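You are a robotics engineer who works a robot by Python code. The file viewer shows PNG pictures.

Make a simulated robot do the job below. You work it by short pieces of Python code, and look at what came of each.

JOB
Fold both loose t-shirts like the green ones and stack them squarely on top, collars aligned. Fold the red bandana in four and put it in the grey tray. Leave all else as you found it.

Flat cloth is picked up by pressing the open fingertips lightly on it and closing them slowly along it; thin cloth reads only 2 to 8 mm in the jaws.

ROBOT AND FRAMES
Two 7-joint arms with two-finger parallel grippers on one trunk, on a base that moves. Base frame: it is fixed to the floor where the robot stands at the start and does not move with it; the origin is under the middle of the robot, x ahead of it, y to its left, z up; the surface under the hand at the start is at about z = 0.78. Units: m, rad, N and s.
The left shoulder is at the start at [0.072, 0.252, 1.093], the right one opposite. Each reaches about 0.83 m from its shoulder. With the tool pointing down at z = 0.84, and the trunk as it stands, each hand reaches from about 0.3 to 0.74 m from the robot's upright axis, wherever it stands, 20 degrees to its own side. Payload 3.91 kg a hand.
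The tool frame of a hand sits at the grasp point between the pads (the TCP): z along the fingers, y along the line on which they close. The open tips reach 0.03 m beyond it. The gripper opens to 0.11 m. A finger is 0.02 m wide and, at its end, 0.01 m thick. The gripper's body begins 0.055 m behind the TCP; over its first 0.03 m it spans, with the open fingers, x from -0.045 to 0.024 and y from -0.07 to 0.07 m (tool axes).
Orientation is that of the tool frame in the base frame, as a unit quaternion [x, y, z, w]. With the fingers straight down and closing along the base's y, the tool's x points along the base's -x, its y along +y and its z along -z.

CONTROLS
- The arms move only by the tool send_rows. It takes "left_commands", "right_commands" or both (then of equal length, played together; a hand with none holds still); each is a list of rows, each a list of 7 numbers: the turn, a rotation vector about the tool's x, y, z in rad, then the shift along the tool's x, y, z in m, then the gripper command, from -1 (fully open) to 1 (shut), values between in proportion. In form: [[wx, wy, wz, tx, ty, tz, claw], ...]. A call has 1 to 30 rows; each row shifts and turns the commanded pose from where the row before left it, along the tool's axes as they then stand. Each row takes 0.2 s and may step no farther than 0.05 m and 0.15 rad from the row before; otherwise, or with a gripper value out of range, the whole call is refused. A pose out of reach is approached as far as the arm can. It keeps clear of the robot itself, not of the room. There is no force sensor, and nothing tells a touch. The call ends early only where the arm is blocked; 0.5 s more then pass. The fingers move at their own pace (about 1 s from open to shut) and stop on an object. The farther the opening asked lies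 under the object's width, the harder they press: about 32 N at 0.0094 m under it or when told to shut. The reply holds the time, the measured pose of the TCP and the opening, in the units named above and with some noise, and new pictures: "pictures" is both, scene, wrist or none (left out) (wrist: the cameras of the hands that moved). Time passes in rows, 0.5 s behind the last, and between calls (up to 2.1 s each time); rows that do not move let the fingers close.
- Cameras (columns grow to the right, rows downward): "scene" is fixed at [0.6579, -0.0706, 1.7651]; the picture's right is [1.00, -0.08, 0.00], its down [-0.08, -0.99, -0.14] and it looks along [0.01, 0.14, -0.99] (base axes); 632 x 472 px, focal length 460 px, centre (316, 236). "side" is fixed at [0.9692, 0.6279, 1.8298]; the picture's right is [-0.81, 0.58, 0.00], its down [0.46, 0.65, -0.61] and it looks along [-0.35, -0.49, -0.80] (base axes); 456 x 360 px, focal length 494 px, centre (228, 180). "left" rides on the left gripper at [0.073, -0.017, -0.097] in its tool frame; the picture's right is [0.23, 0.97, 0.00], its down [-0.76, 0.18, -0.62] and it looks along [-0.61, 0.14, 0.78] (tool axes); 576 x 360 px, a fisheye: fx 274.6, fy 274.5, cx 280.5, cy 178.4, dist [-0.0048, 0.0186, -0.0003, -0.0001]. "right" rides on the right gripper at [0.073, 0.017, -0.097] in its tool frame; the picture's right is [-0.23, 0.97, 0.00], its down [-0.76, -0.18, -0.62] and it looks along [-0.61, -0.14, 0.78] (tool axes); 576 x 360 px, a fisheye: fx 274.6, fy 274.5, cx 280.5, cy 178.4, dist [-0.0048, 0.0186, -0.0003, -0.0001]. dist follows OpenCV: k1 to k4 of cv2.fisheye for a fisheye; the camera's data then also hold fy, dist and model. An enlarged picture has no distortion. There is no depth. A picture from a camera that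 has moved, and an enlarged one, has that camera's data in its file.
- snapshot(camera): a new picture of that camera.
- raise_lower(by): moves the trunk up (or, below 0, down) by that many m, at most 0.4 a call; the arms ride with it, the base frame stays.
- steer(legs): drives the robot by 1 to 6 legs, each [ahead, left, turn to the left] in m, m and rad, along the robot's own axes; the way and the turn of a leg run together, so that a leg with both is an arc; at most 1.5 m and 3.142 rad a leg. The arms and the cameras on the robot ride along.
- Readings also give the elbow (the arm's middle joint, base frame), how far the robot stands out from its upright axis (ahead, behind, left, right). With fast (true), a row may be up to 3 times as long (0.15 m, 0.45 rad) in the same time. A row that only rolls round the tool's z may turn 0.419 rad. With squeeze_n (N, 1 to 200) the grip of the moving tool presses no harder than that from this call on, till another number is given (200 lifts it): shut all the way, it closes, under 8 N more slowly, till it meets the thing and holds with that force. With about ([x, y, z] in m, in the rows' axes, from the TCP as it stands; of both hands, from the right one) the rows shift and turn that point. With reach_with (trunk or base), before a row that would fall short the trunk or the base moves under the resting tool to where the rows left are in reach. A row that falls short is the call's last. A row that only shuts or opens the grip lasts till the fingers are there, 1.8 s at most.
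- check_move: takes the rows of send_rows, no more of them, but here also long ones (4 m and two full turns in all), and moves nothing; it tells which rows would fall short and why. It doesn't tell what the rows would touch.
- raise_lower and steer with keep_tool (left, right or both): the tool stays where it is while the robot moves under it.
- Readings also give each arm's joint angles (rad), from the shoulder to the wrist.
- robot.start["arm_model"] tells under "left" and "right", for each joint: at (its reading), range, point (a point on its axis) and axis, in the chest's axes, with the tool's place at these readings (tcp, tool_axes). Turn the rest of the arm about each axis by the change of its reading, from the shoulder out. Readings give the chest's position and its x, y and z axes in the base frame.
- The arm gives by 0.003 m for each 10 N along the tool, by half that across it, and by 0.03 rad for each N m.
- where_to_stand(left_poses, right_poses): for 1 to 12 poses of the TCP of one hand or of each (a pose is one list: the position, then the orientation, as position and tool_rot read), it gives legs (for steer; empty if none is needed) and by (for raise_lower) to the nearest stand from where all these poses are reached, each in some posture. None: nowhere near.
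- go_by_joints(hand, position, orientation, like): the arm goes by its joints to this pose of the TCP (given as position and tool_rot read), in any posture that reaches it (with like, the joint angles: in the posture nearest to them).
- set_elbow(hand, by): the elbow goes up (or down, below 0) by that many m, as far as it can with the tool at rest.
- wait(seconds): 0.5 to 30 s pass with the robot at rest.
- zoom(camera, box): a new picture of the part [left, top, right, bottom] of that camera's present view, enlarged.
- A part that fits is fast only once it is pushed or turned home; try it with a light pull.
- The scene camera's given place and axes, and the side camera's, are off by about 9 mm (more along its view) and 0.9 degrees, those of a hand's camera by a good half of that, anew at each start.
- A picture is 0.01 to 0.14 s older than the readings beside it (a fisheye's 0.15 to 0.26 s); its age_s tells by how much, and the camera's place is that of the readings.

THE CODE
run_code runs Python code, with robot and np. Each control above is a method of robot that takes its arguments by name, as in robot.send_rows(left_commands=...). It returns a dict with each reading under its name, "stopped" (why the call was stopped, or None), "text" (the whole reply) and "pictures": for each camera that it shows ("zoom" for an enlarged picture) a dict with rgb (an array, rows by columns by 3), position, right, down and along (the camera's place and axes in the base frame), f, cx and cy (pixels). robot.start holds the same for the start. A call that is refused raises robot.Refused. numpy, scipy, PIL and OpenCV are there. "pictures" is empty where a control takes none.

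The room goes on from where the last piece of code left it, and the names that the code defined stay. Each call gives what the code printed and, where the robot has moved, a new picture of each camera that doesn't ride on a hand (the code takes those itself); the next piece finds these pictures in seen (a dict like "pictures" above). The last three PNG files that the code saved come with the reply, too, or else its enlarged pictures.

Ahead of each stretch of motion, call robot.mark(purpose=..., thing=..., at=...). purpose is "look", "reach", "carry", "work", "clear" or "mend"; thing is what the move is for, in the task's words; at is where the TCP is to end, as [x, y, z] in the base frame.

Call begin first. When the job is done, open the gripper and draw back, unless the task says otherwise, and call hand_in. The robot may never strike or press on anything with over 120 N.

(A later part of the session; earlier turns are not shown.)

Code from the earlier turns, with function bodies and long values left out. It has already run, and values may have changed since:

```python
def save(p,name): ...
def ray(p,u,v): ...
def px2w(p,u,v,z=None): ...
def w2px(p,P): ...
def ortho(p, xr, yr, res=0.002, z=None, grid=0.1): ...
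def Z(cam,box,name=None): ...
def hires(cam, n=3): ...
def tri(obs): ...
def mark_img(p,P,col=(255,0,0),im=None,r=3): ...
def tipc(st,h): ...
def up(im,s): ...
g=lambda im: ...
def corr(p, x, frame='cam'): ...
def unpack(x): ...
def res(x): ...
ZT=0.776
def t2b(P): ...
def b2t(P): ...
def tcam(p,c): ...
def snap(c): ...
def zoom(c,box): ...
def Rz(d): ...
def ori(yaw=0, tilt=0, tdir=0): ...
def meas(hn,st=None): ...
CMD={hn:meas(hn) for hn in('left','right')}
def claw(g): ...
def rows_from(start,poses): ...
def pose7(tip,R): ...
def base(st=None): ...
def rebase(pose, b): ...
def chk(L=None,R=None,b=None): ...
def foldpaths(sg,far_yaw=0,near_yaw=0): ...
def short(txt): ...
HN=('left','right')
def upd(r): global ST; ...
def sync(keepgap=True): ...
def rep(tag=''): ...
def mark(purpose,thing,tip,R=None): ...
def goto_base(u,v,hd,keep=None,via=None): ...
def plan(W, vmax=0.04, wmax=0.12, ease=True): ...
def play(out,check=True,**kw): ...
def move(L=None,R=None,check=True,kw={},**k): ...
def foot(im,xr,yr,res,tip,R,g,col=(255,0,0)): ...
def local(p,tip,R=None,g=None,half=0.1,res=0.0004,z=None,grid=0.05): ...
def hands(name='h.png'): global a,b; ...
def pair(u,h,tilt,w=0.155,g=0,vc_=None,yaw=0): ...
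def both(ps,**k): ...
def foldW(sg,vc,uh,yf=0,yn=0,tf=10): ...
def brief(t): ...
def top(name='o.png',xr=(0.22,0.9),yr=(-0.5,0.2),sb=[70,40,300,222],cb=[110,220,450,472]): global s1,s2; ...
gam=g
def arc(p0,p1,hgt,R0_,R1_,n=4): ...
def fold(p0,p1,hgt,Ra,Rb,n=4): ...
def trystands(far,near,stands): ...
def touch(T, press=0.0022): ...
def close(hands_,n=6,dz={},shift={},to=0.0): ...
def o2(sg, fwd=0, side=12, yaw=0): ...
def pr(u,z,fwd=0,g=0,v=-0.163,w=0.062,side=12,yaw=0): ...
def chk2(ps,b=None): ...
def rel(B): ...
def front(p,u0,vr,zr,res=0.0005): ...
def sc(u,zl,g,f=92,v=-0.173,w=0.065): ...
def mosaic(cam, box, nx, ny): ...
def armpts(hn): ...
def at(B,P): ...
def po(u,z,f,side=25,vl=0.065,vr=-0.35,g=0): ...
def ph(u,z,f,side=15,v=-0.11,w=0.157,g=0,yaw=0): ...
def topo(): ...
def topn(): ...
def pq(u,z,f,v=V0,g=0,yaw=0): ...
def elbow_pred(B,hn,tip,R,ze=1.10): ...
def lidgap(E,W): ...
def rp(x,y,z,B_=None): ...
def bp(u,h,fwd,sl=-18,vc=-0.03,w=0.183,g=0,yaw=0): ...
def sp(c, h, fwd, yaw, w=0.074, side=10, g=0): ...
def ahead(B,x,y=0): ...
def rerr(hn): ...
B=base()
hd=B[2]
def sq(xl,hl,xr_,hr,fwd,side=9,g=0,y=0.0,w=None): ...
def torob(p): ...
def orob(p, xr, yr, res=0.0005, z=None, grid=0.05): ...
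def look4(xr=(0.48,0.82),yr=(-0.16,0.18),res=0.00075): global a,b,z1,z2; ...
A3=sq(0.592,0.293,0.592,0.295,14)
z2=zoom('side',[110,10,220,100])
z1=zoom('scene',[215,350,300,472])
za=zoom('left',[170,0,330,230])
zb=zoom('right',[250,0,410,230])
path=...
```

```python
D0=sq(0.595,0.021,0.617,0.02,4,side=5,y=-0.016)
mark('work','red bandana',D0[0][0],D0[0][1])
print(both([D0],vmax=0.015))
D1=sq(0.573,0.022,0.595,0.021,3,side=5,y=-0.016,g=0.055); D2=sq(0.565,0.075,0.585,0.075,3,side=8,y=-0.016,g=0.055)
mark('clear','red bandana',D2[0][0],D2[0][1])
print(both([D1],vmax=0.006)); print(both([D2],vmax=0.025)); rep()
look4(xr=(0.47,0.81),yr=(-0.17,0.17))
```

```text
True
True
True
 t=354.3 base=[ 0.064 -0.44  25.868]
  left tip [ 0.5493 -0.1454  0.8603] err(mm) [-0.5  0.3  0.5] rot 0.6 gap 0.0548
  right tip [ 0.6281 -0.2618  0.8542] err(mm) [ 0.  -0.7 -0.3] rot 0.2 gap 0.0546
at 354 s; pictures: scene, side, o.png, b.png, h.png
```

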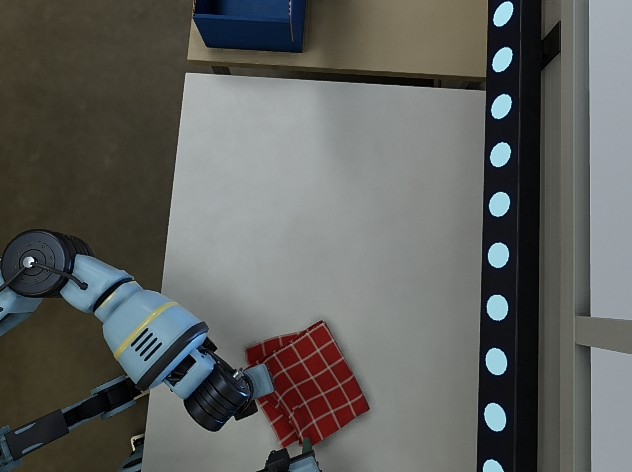

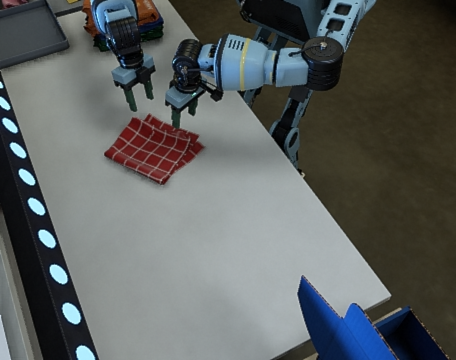

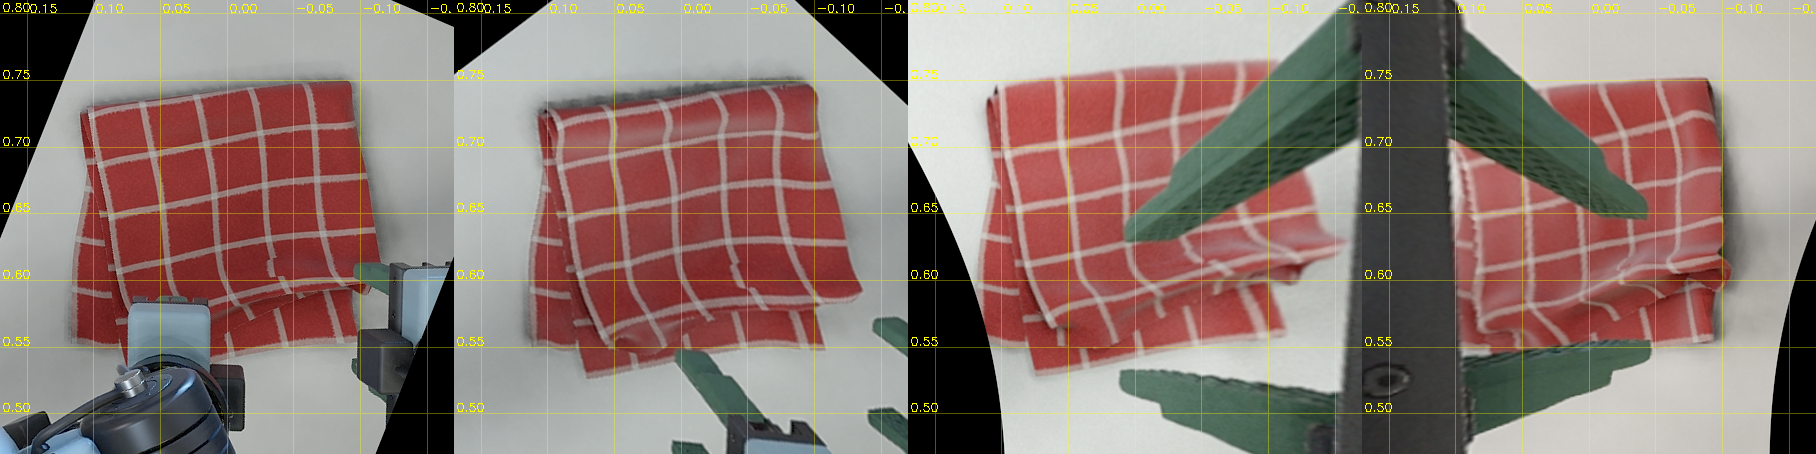

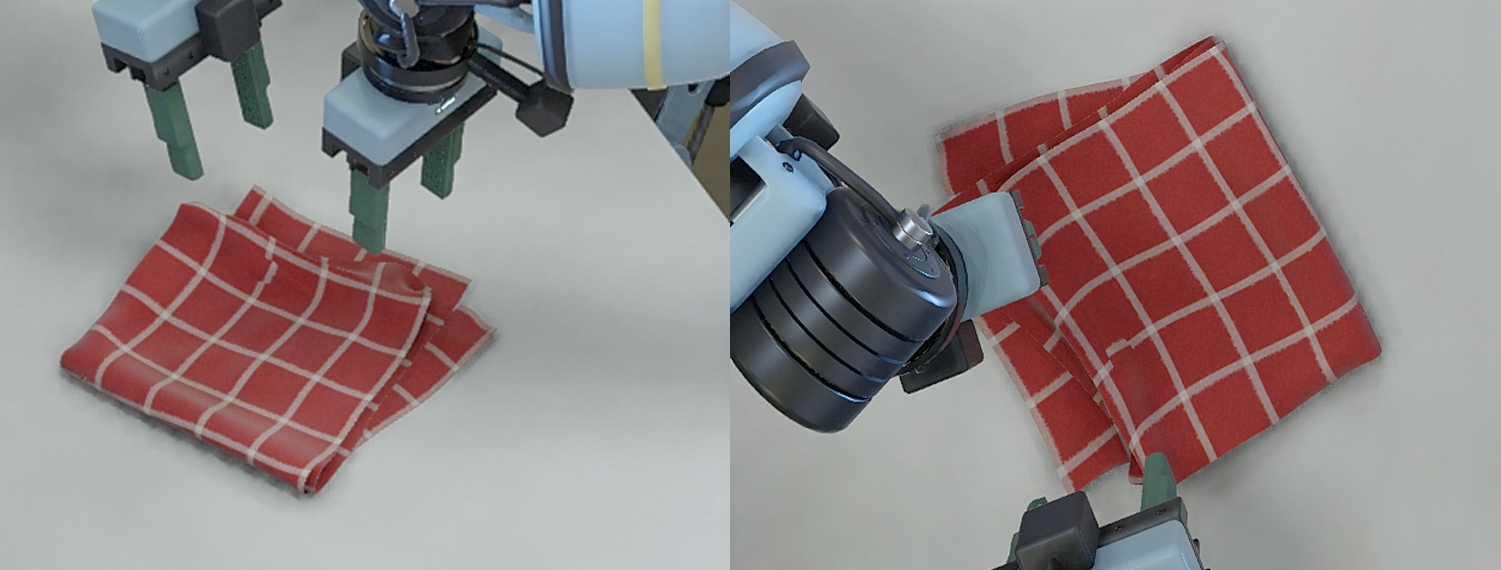

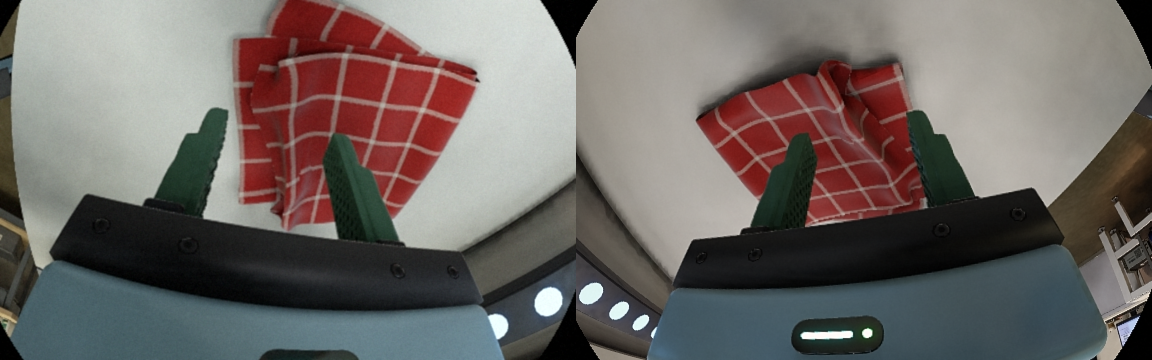

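```python
za=zoom('left',[215,0,420,240]); zb=zoom('right',[190,40,370,230])
save(np.hstack([gam(up(za['rgb'],1.55)),gam(up(zb['rgb'],1.55))]),'c.png')
z2=zoom('side',[110,105,212,185]); z1=zoom('scene',[235,345,345,460])
save(np.hstack([gam(up(z2['rgb'],2)[:720]),gam(up(z1['rgb'],720/472)[:720])]),'b.png')
```

```text
at 354 s; pictures: c.png, b.png
```

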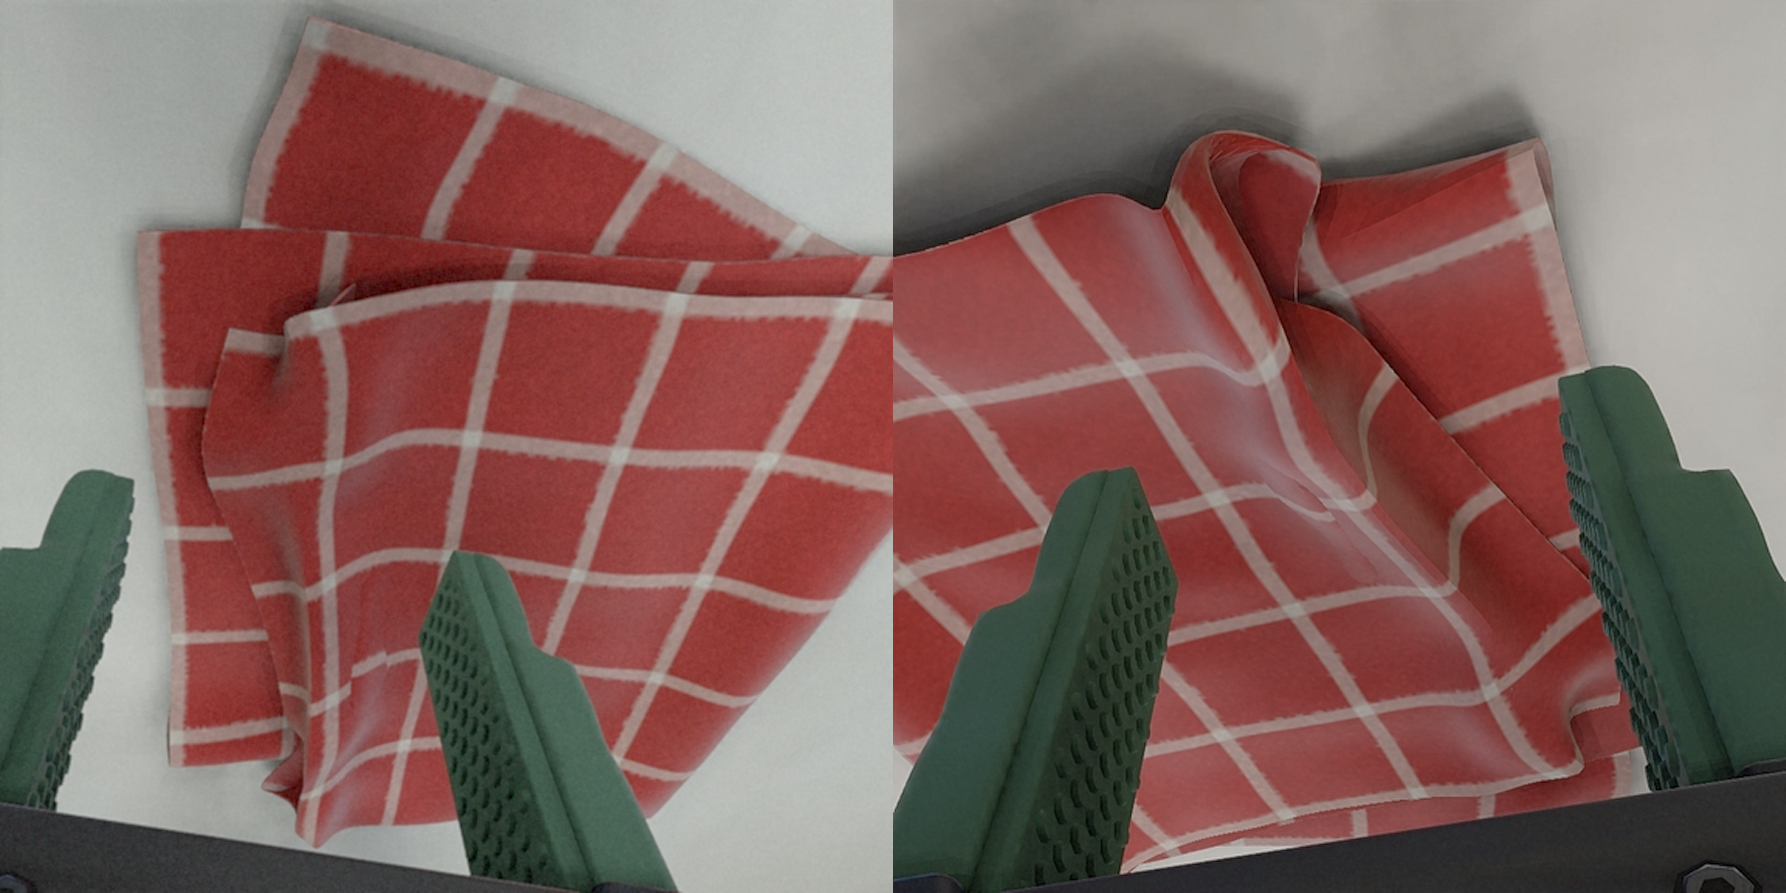

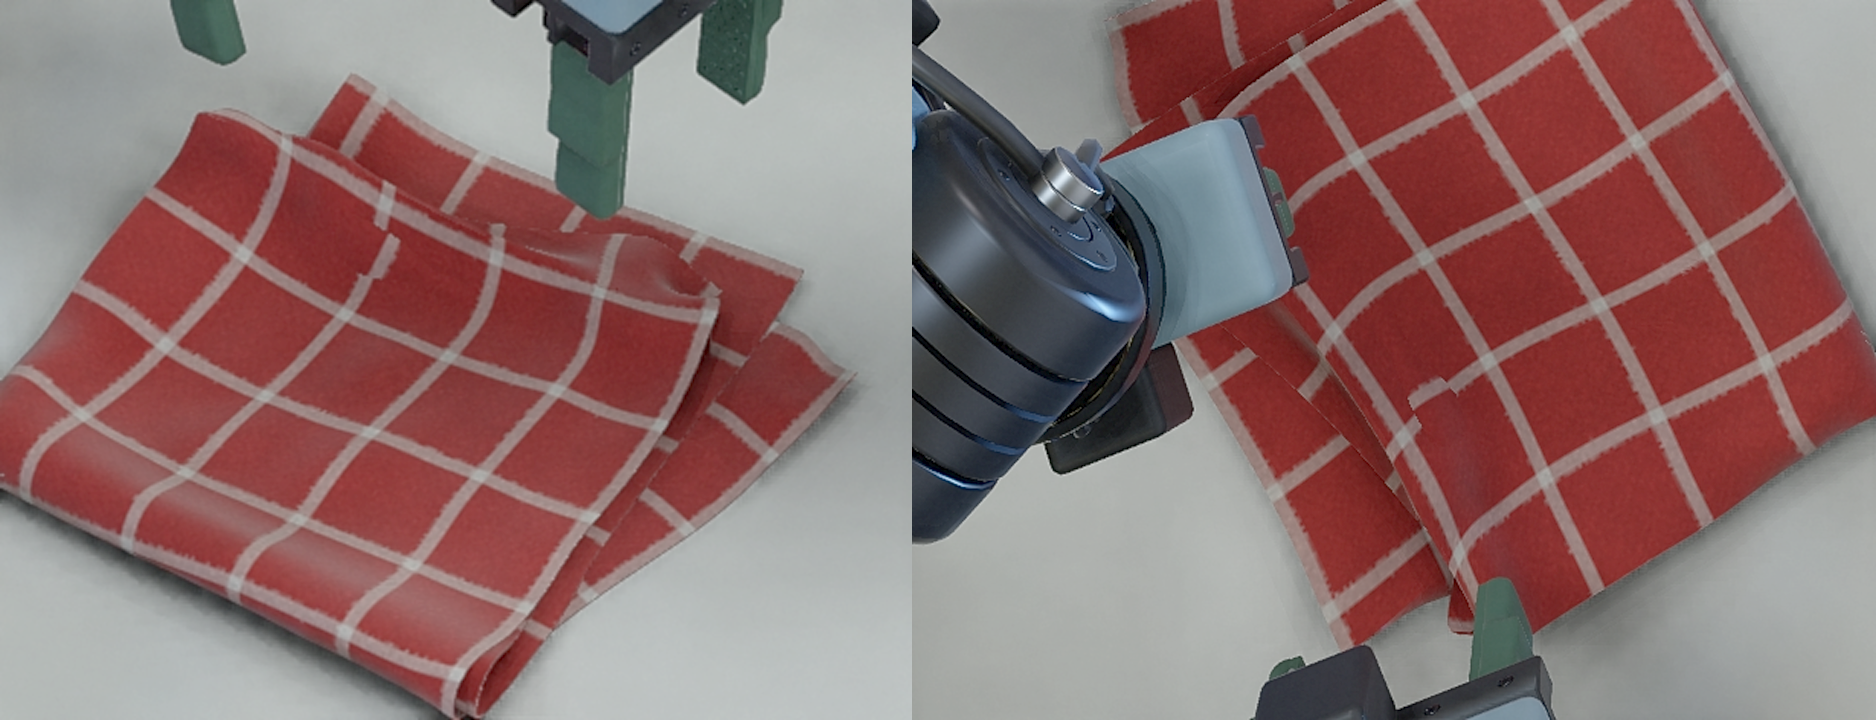

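```python
def two(pm,pp,z):
    # left gripper with its finger centres at pm (moving) and pp (pin), robot frame B
    pm,pp=np.array(pm),np.array(pp); d=pp-pm; c=(pm+pp)/2
    return (rp(c[0],c[1],z,B),ori(hd-np.degrees(np.arctan2(d[0],d[1]))),float(np.linalg.norm(d)-0.01))
pin=(0.564,0.104); m0=(0.537,0.043)
T0=two(m0,pin,0.779)
Rwait=(rp(0.64,-0.10,0.86,B),ori(hd+35,10,hd),0.055)
mark('mend','red bandana',T0[0],T0[1])
print(move([(T0[0]+[0,0,0.042],T0[1],T0[2])],None)); rep()
a=snap('left')
save(np.hstack([gam(local(a,T0[0],T0[1],T0[2],half=0.07,res=0.00025,z=ZT+0.001))[:556],gam(zoom('left',[170,20,400,230])['rgb'])[:556]]),'a.png')
```

```text
True
 t=356.9 base=[ 0.065 -0.44  25.868]
  left tip [ 0.5276 -0.1338  0.8208] err(mm) [-0.2 -0.3 -0.2] rot 0.3 gap 0.0560
  right tip [ 0.6283 -0.2618  0.8537] err(mm) [ 0.3 -0.7 -0.8] rot 0.2 gap 0.0546
at 357 s; pictures: scene, side, a.png
```

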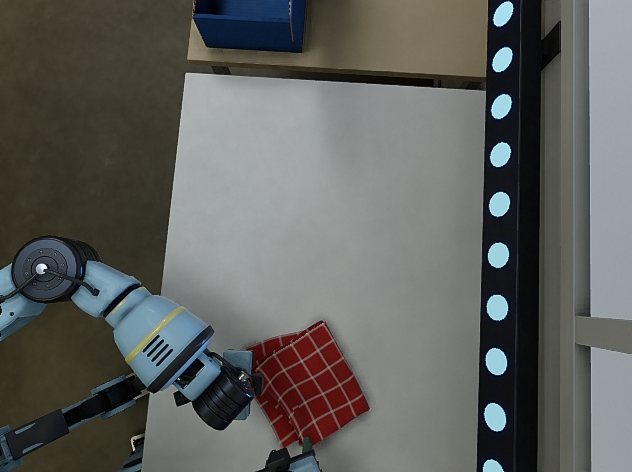

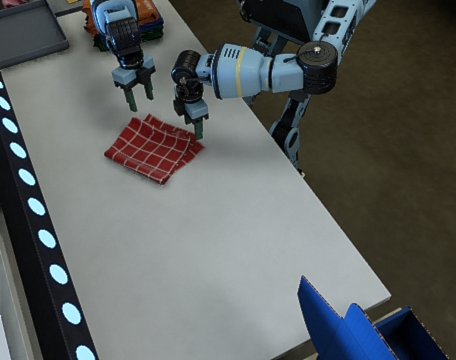

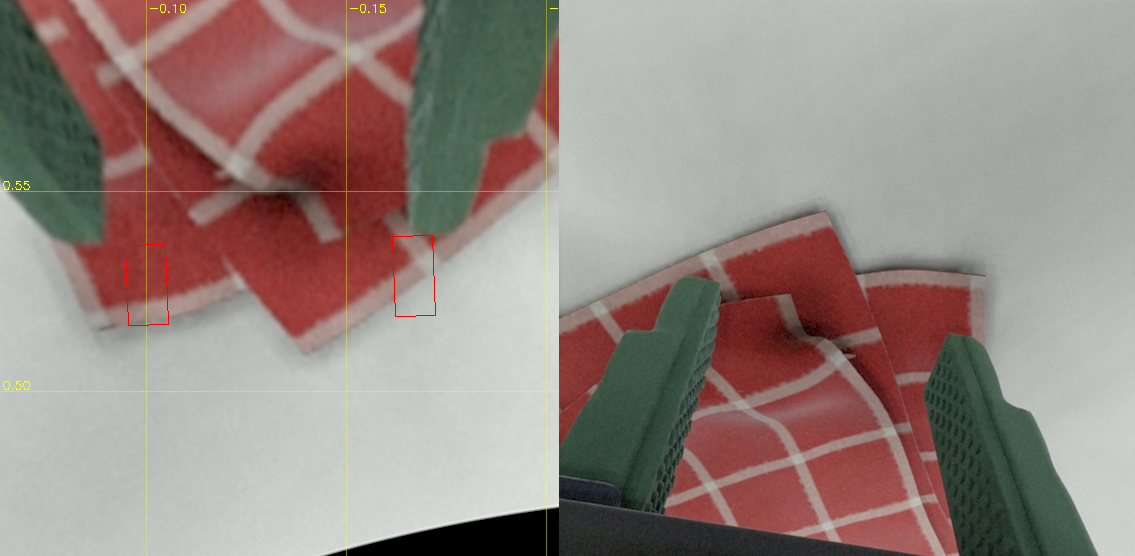

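```python
pin=(0.568,0.109); m0=np.array([0.541,0.047]); m1=np.array([0.543,0.080])
T0=two(m0,pin,0.779)
mark('mend','red bandana',T0[0],T0[1])
print(move([T0],None,vmax=0.015)); rep()
print(play({'left':[two(m0+(m1-m0)*k/4,pin,0.779) for k in range(1,5)]},check=False)); rep()
T1=two(m1,pin,0.83)
print(move([T1],None,vmax=0.02)); rep()
look4(xr=(0.47,0.81),yr=(-0.17,0.17))
```

```text
True
 t=358.0 base=[ 0.064 -0.44  25.868]
  left tip [ 0.53   -0.1287  0.7841] err(mm) [ 0.6 -0.9  5.1] rot 0.5 gap 0.0570
  right tip [ 0.6278 -0.262   0.8541] err(mm) [-0.3 -0.9 -0.4] rot 0.2 gap 0.0546
True
 t=359.3 base=[ 0.065 -0.44  25.868]
  left tip [ 0.5253 -0.1146  0.7844] err(mm) [ 2.1 -2.1  5.4] rot 0.5 gap 0.0277
  right tip [ 0.6279 -0.2622  0.8541] err(mm) [-0.1 -1.1 -0.4] rot 0.2 gap 0.0546
True
 t=360.4 base=[ 0.064 -0.44  25.868]
  left tip [ 0.5228 -0.1127  0.8308] err(mm) [-0.3 -0.2  0.8] rot 0.3 gap 0.0275
  right tip [ 0.6281 -0.2619  0.8543] err(mm) [ 0.1 -0.7 -0.2] rot 0.2 gap 0.0546
at 360 s; pictures: scene, side, o.png, b.png, h.png
```

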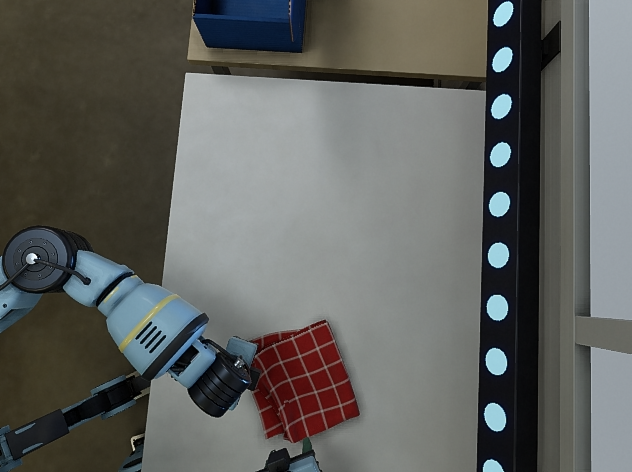

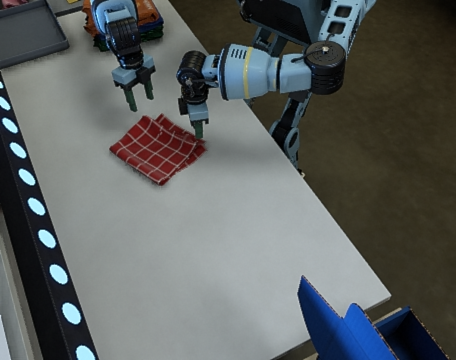

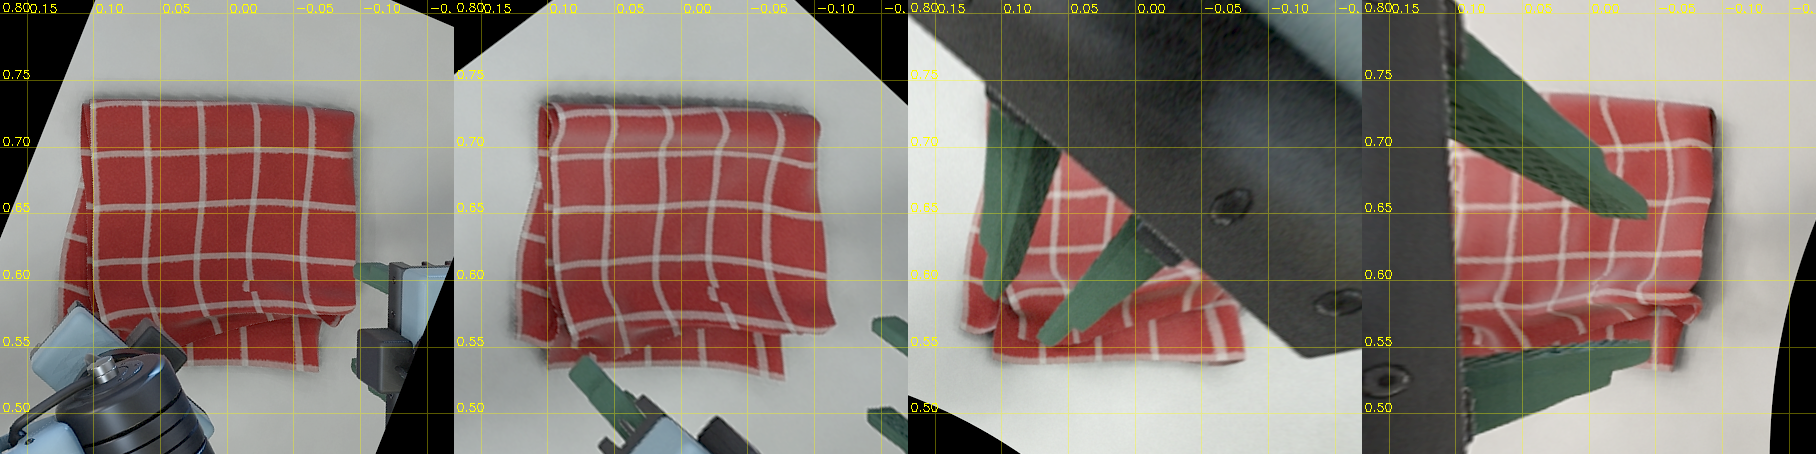

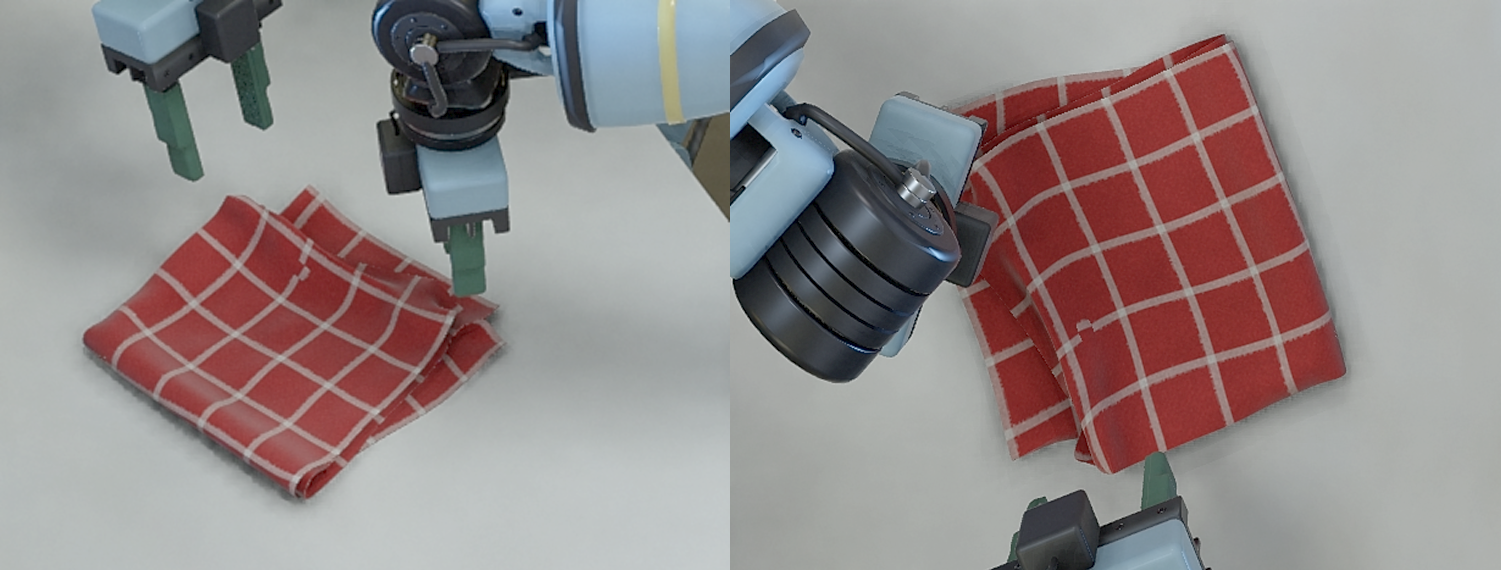

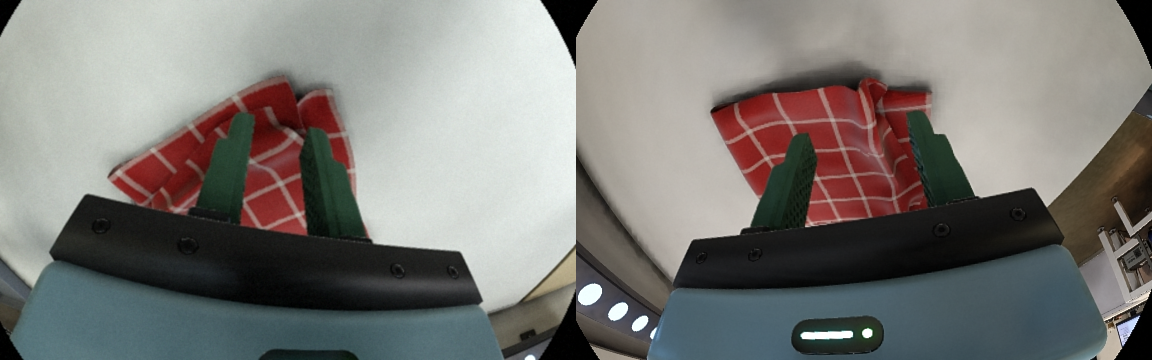

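```python
B0=B.copy()
sL=rp(0.734,0.073,0,B0); sR=rp(0.728,-0.060,0,B0); ys=hd-2.5; G=0.042
dd=Rz(ys)@np.array([0.003-G/2,0,0])
kL=sL+dd+[0,0,0.7795]; kR=sR+dd+[0,0,0.7745]; KL=o2(1,0,5,ys); KR=o2(-1,0,5,ys)
print(kL,kR)
for Bt in [(0.135,-0.42,22),(0.135,-0.40,24),(0.13,-0.37,20),(0.125,-0.33,15)]:
    print(Bt,chk([(kL+[0,0,0.05],KL,G),(kL,KL,G),(kL+[-0.04,-0.02,0.25],o2(1,15,8,ys),0)],[(kR+[0,0,0.05],KR,G),(kR,KR,G),(kR+[-0.04,-0.02,0.25],o2(-1,15,8,ys),0)],b=Bt)[:250])
def tp(u,z,fwd,v=-0.842,w=0.0665,g=0,side=7,yaw=0):
    d=Rz(yaw)@np.array([0,w,0]); return ((np.array([u,v,z+0.005])+d,o2(1,fwd,side,yaw),g),(np.array([u,v,z])-d,o2(-1,fwd,side,yaw),g))
for Bt in [(0.135,-0.842,0),(0.15,-0.842,0)]:
    path=[tp(0.70,1.07,15),tp(0.73,0.97,15),tp(0.85,0.87,28),tp(0.92,0.80,35),tp(0.945,0.805,40,g=0.03),tp(0.86,0.90,35,g=0.03)]
    print(Bt,chk([p[0] for p in path],[p[1] for p in path],b=Bt)[:300], elbow_pred(Bt,'left',*path[3][0][:2],ze=1.05))
```

```text
[ 0.6766 -0.0611  0.7795] [ 0.7293 -0.1834  0.7745]
(0.135, -0.42, 22) every row is in reach
(0.135, -0.4, 24) every row is in reach
(0.13, -0.37, 20) every row is in reach
(0.125, -0.33, 15) every row is in reach
(0.135, -0.842, 0) every row is in reach (array([ 0.5382, -0.5896,  1.05  ]), array([ 0.7948, -0.7487,  0.9839]), np.float64(0.6185029687183701))
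(0.15, -0.842, 0) every row is in reach (array([ 0.5525, -0.5686,  1.05  ]), array([ 0.7948, -0.7487,  0.9839]), np.float64(0.6042667535713139))
at 360 s; pictures: scene, side
```

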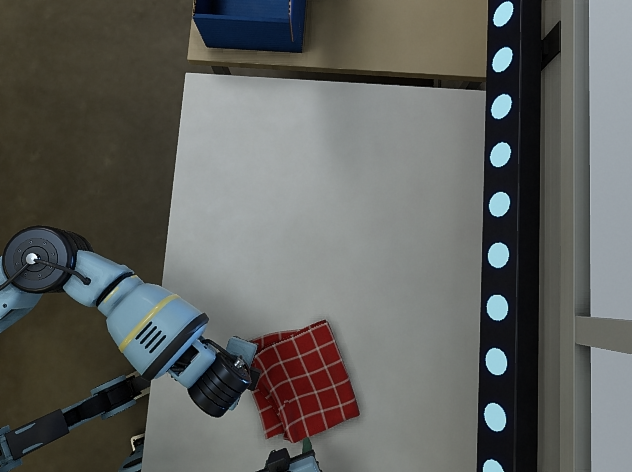

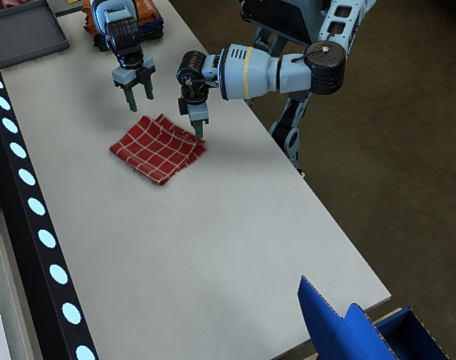

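```python
mark('reach','red bandana',kL,KL)
r=goto_base(0.135,-0.42,22); print(r['stopped'])
print(move([(kL+[0,0,0.052],KL,G)],[(kR+[0,0,0.052],KR,G)])); rep()
a,b=snap('left'),snap('right')
save(np.hstack([gam(local(a,kL,KL,G,half=0.06,res=0.00025,z=ZT+0.008)),gam(local(b,kR,KR,G,half=0.06,res=0.00025,z=ZT+0.008))]),'a.png')
za=zoom('left',[150,10,420,220]); zb=zoom('right',[150,10,420,220])
save(np.hstack([gam(za['rgb']),gam(zb['rgb'])]),'c.png')
```

```text
None
True
 t=364.2 base=[ 0.135 -0.424 22.201]
  left tip [ 0.6774 -0.0606  0.8312] err(mm) [ 0.8  0.5 -0.3] rot 0.2 gap 0.0415
  right tip [ 0.7296 -0.184   0.8255] err(mm) [ 0.3 -0.6 -1. ] rot 0.2 gap 0.0429
at 364 s; pictures: scene, side, a.png, c.png
```

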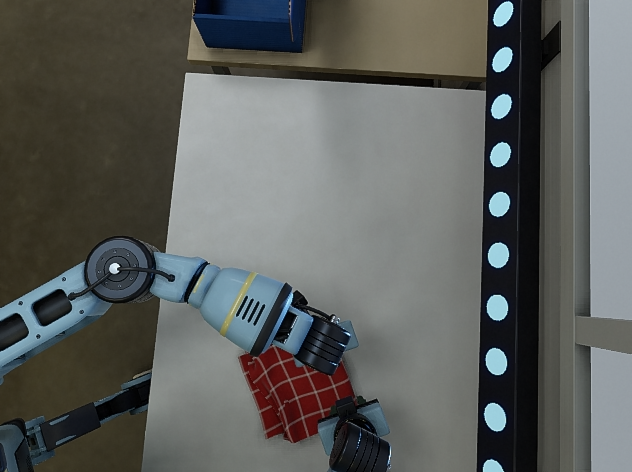

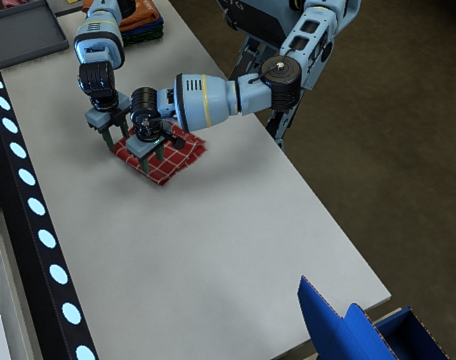

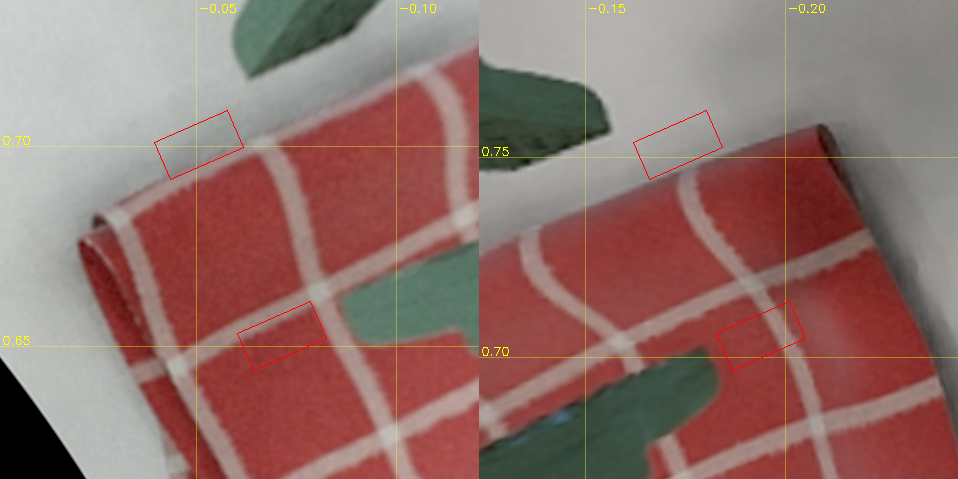

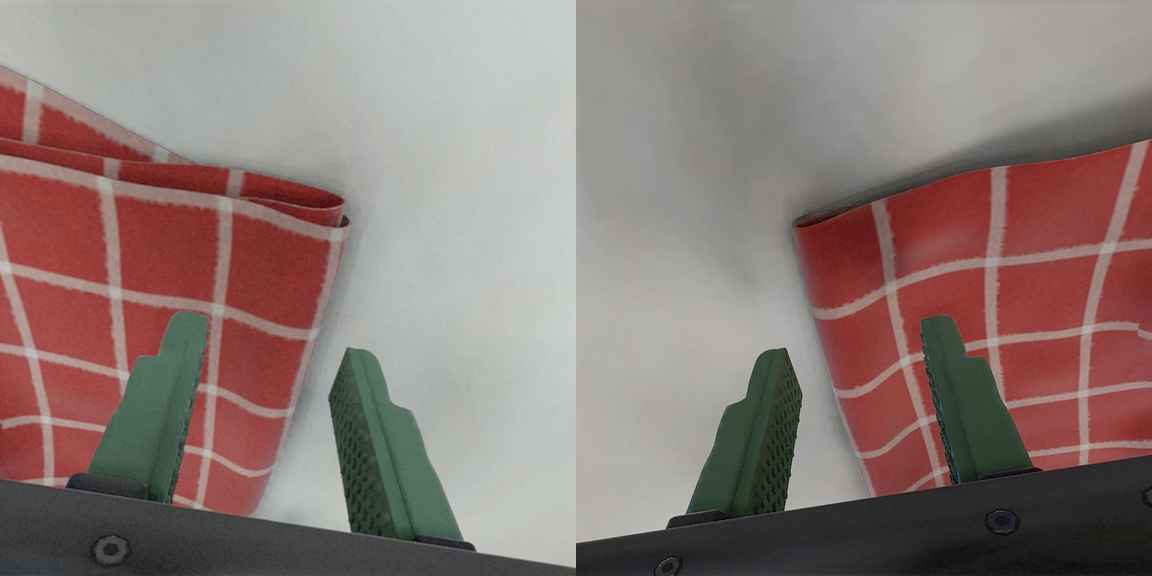

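```python
f_=Rz(ys)@np.array([1.,0,0])
kL2=kL+0.004*f_+[0,0,-0.0003]; kR2=kR+0.004*f_+[0,0,-0.0003]
mark('reach','red bandana',kL2,KL)
play(plan({'left':[(kL2,KL,G)],'right':[(kR2,KR,G)]},vmax=0.015)); rep()
close(HN,n=6,shift={'left':-0.016*f_,'right':-0.016*f_}); rep()
za=zoom('left',[150,30,400,230]); zb=zoom('right',[170,30,420,230])
save(np.hstack([gam(za['rgb']),gam(zb['rgb'])]),'c.png')
```

```text
t=365.6 base=[ 0.135 -0.424 22.201]
  left tip [ 0.6806 -0.0598  0.7857] err(mm) [ 0.3 -0.3  6.5] rot 0.2 gap 0.0415
  right tip [ 0.7335 -0.1822  0.7794] err(mm) [ 0.6 -0.4  5.2] rot 0.2 gap 0.0428
 t=367.2 base=[ 0.135 -0.424 22.201]
  left tip [ 0.6681 -0.0673  0.7861] err(mm) [ 2.5 -1.4  6.9] rot 0.5 gap 0.0061
  right tip [ 0.7191 -0.1866  0.7795] err(mm) [0.9 1.5 5.3] rot 0.4 gap 0.0104
at 367 s; pictures: scene, side, c.png
```

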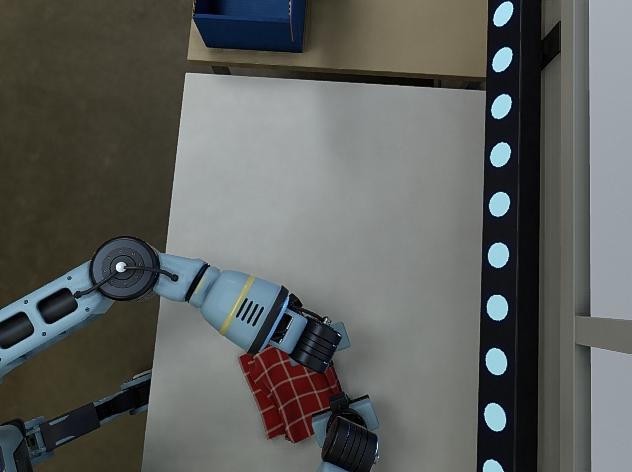

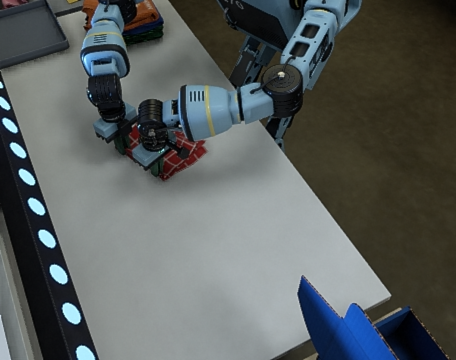

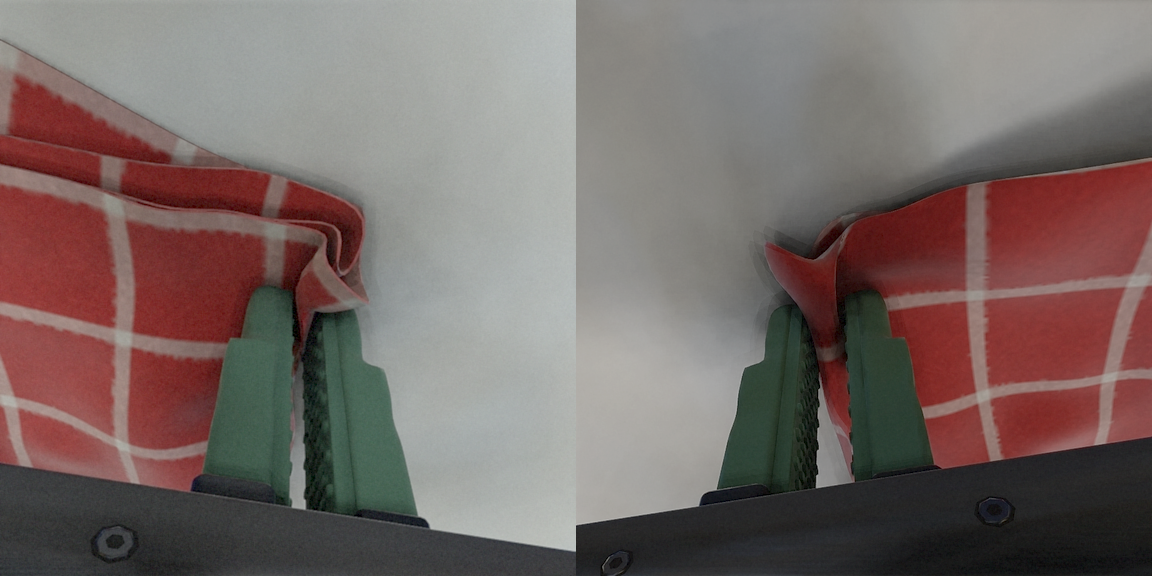

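```python
B=base(); hd=B[2]
l0,r0=CMD['left'][0].copy(),CMD['right'][0].copy(); wv=np.linalg.norm((l0-r0)[:2])/2; print(wv)
Wd=wv
U0=((l0+[0,0,0.02],KL,0),(r0+[0,0,0.02],KR,0))
U1=((l0-0.045*f_+[0,0,0.125],o2(1,4,6,ys),0),(r0-0.045*f_+[0,0,0.125],o2(-1,4,6,ys),0))
U2=sq(0.60,0.285,0.60,0.285,14,side=7,y=0.02)
mark('carry','red bandana',[0.92,-0.776,0.80],o2(1,35,7))
print(both([U0,U1,U2],vmax=0.03)); rep()
z2=zoom('side',[80,30,230,190]); z1=zoom('scene',[230,330,420,472])
save(np.hstack([gam(up(z2['rgb'],2)[:720]),gam(up(z1['rgb'],720/472)[:720])]),'b.png')
za=zoom('left',[130,0,400,230]); zb=zoom('right',[170,0,440,230])
save(np.hstack([gam(za['rgb']),gam(zb['rgb'])]),'c.png')
```

```text
0.0665676347784717
True
 t=370.0 base=[ 0.135 -0.424 22.201]
  left tip [ 0.6587 -0.1179  1.0699] err(mm) [ 1.  -0.4  0.1] rot 0.2 gap 0.0029
  right tip [ 0.7088 -0.2404  1.0642] err(mm) [ 0.8  0.4 -0.3] rot 0.2 gap 0.0101
at 371 s; pictures: scene, side, b.png, c.png
```

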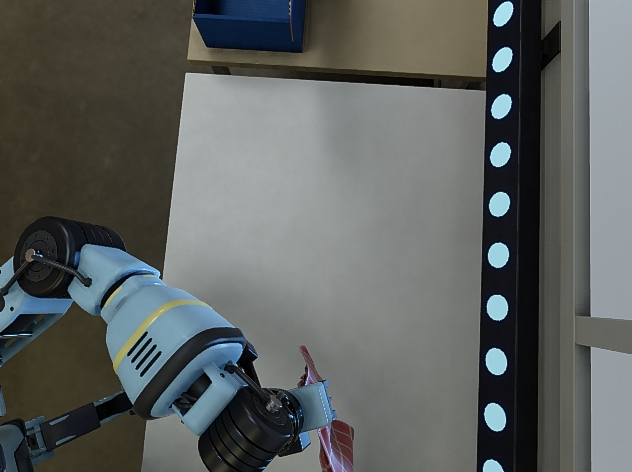

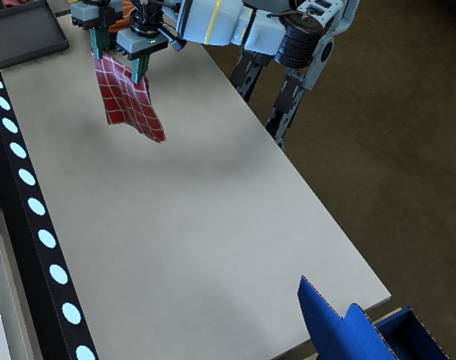

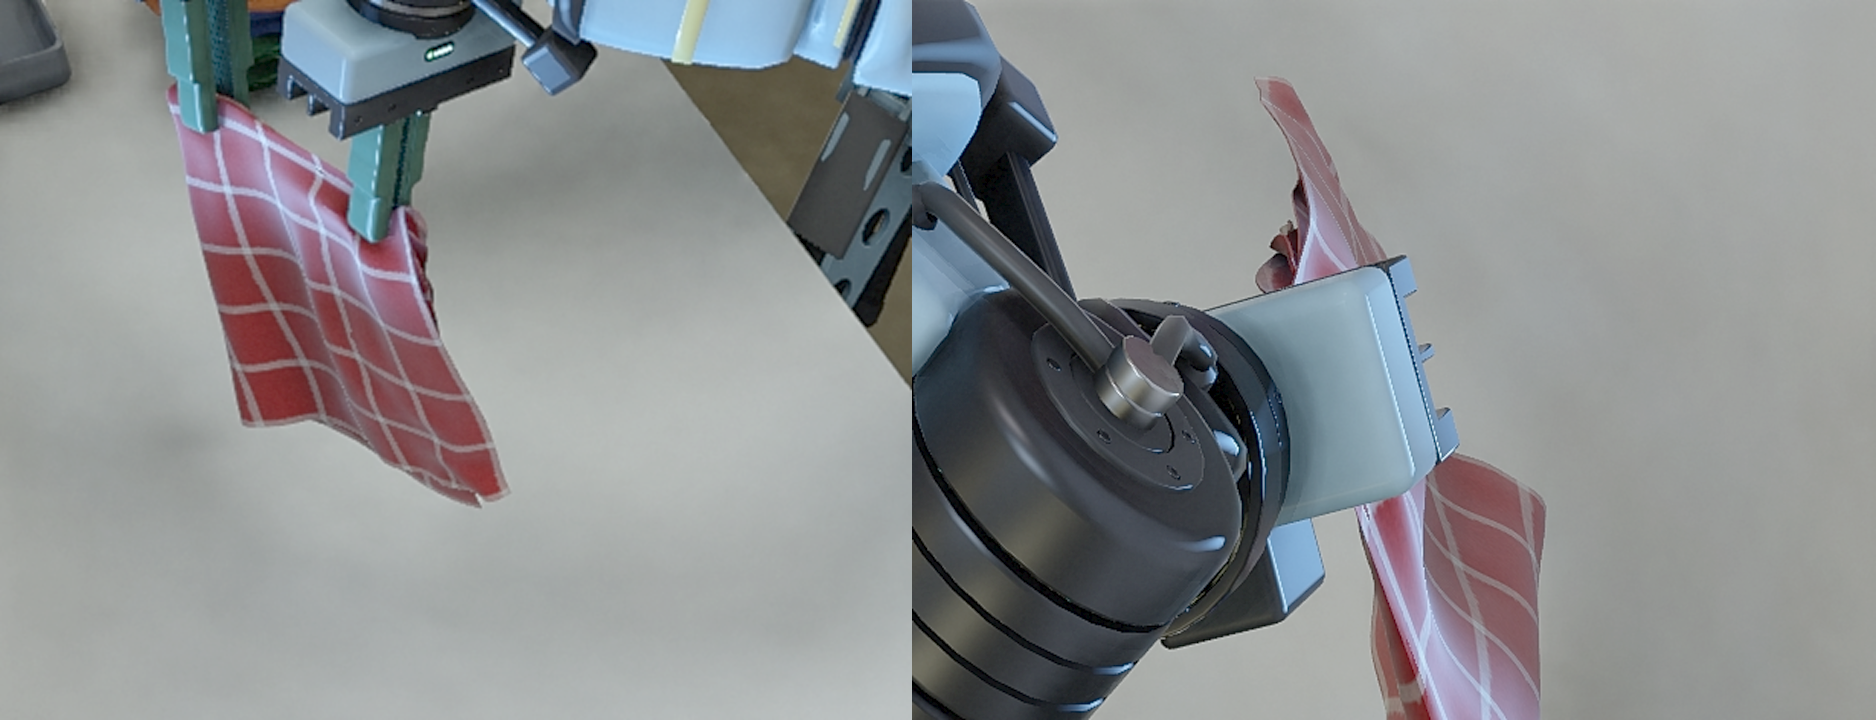

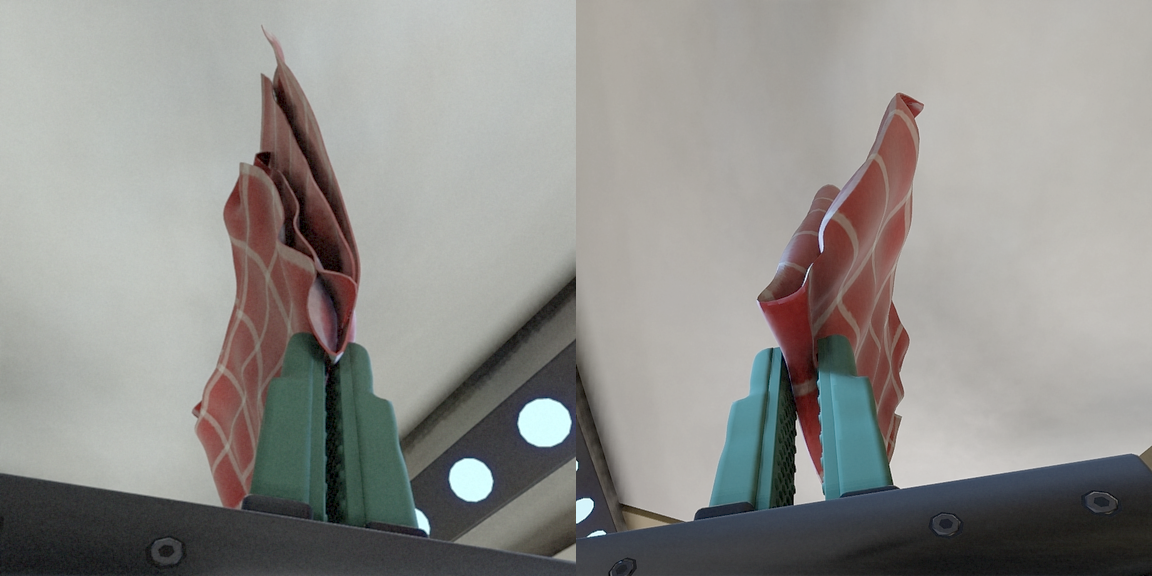

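```python
s=720/472
def T_(n_,obs):
    q,e=tri(obs); print(n_,torob(q),e.round(4)); return q
qa=T_('A_free',[(z1,(1257-912)/s,80/s),(z2,508/2,491/2),(za,264,28)])
qb=T_('B_free',[(z2,480/2,506/2),(za,262,75)])
T_('B_free2',[(z1,(1298-912)/s,182/s),(za,262,75)])
T_('top corner',[(z1,(1262-912)/s,268/s),(za,241,163)])
T_('top corner2',[(z1,(1288-912)/s,226/s),(za,241,163)])
T_('top corner3',[(z1,(1288-912)/s,226/s),(za,258,153)])
T_('bottom fold corner',[(z1,(1543-912)/s,500/s),(z2,242/2,424/2),(zb,828-576,186)])
print(torob(meas('left')[0]),torob(meas('right')[0]))
za2=zoom('left',[210,0,330,170]); z3=zoom('scene',[285,338,345,400])
save(np.hstack([gam(up(za2['rgb'],1.4))[:800],gam(up(z3['rgb'],800/472))[:800]]),'c.png')
```

```text
A_free [0.594 0.146 0.903] [0.0026 0.0012 0.0023]
B_free [0.6   0.127 0.881] [0.0012 0.0012]
B_free2 [0.596 0.118 0.9  ] [0.0122 0.0122]
top corner [0.581 0.095 0.94 ] [0.008 0.008]
top corner2 [0.588 0.095 0.918] [0.0002 0.0002]
top corner3 [0.591 0.102 0.935] [0.0046 0.0046]
bottom fold corner [ 0.637 -0.038  0.862] [0.006  0.005  0.0064]
[0.601 0.086 1.07 ] [ 0.601 -0.046  1.064]
at 372 s; pictures: c.png
```

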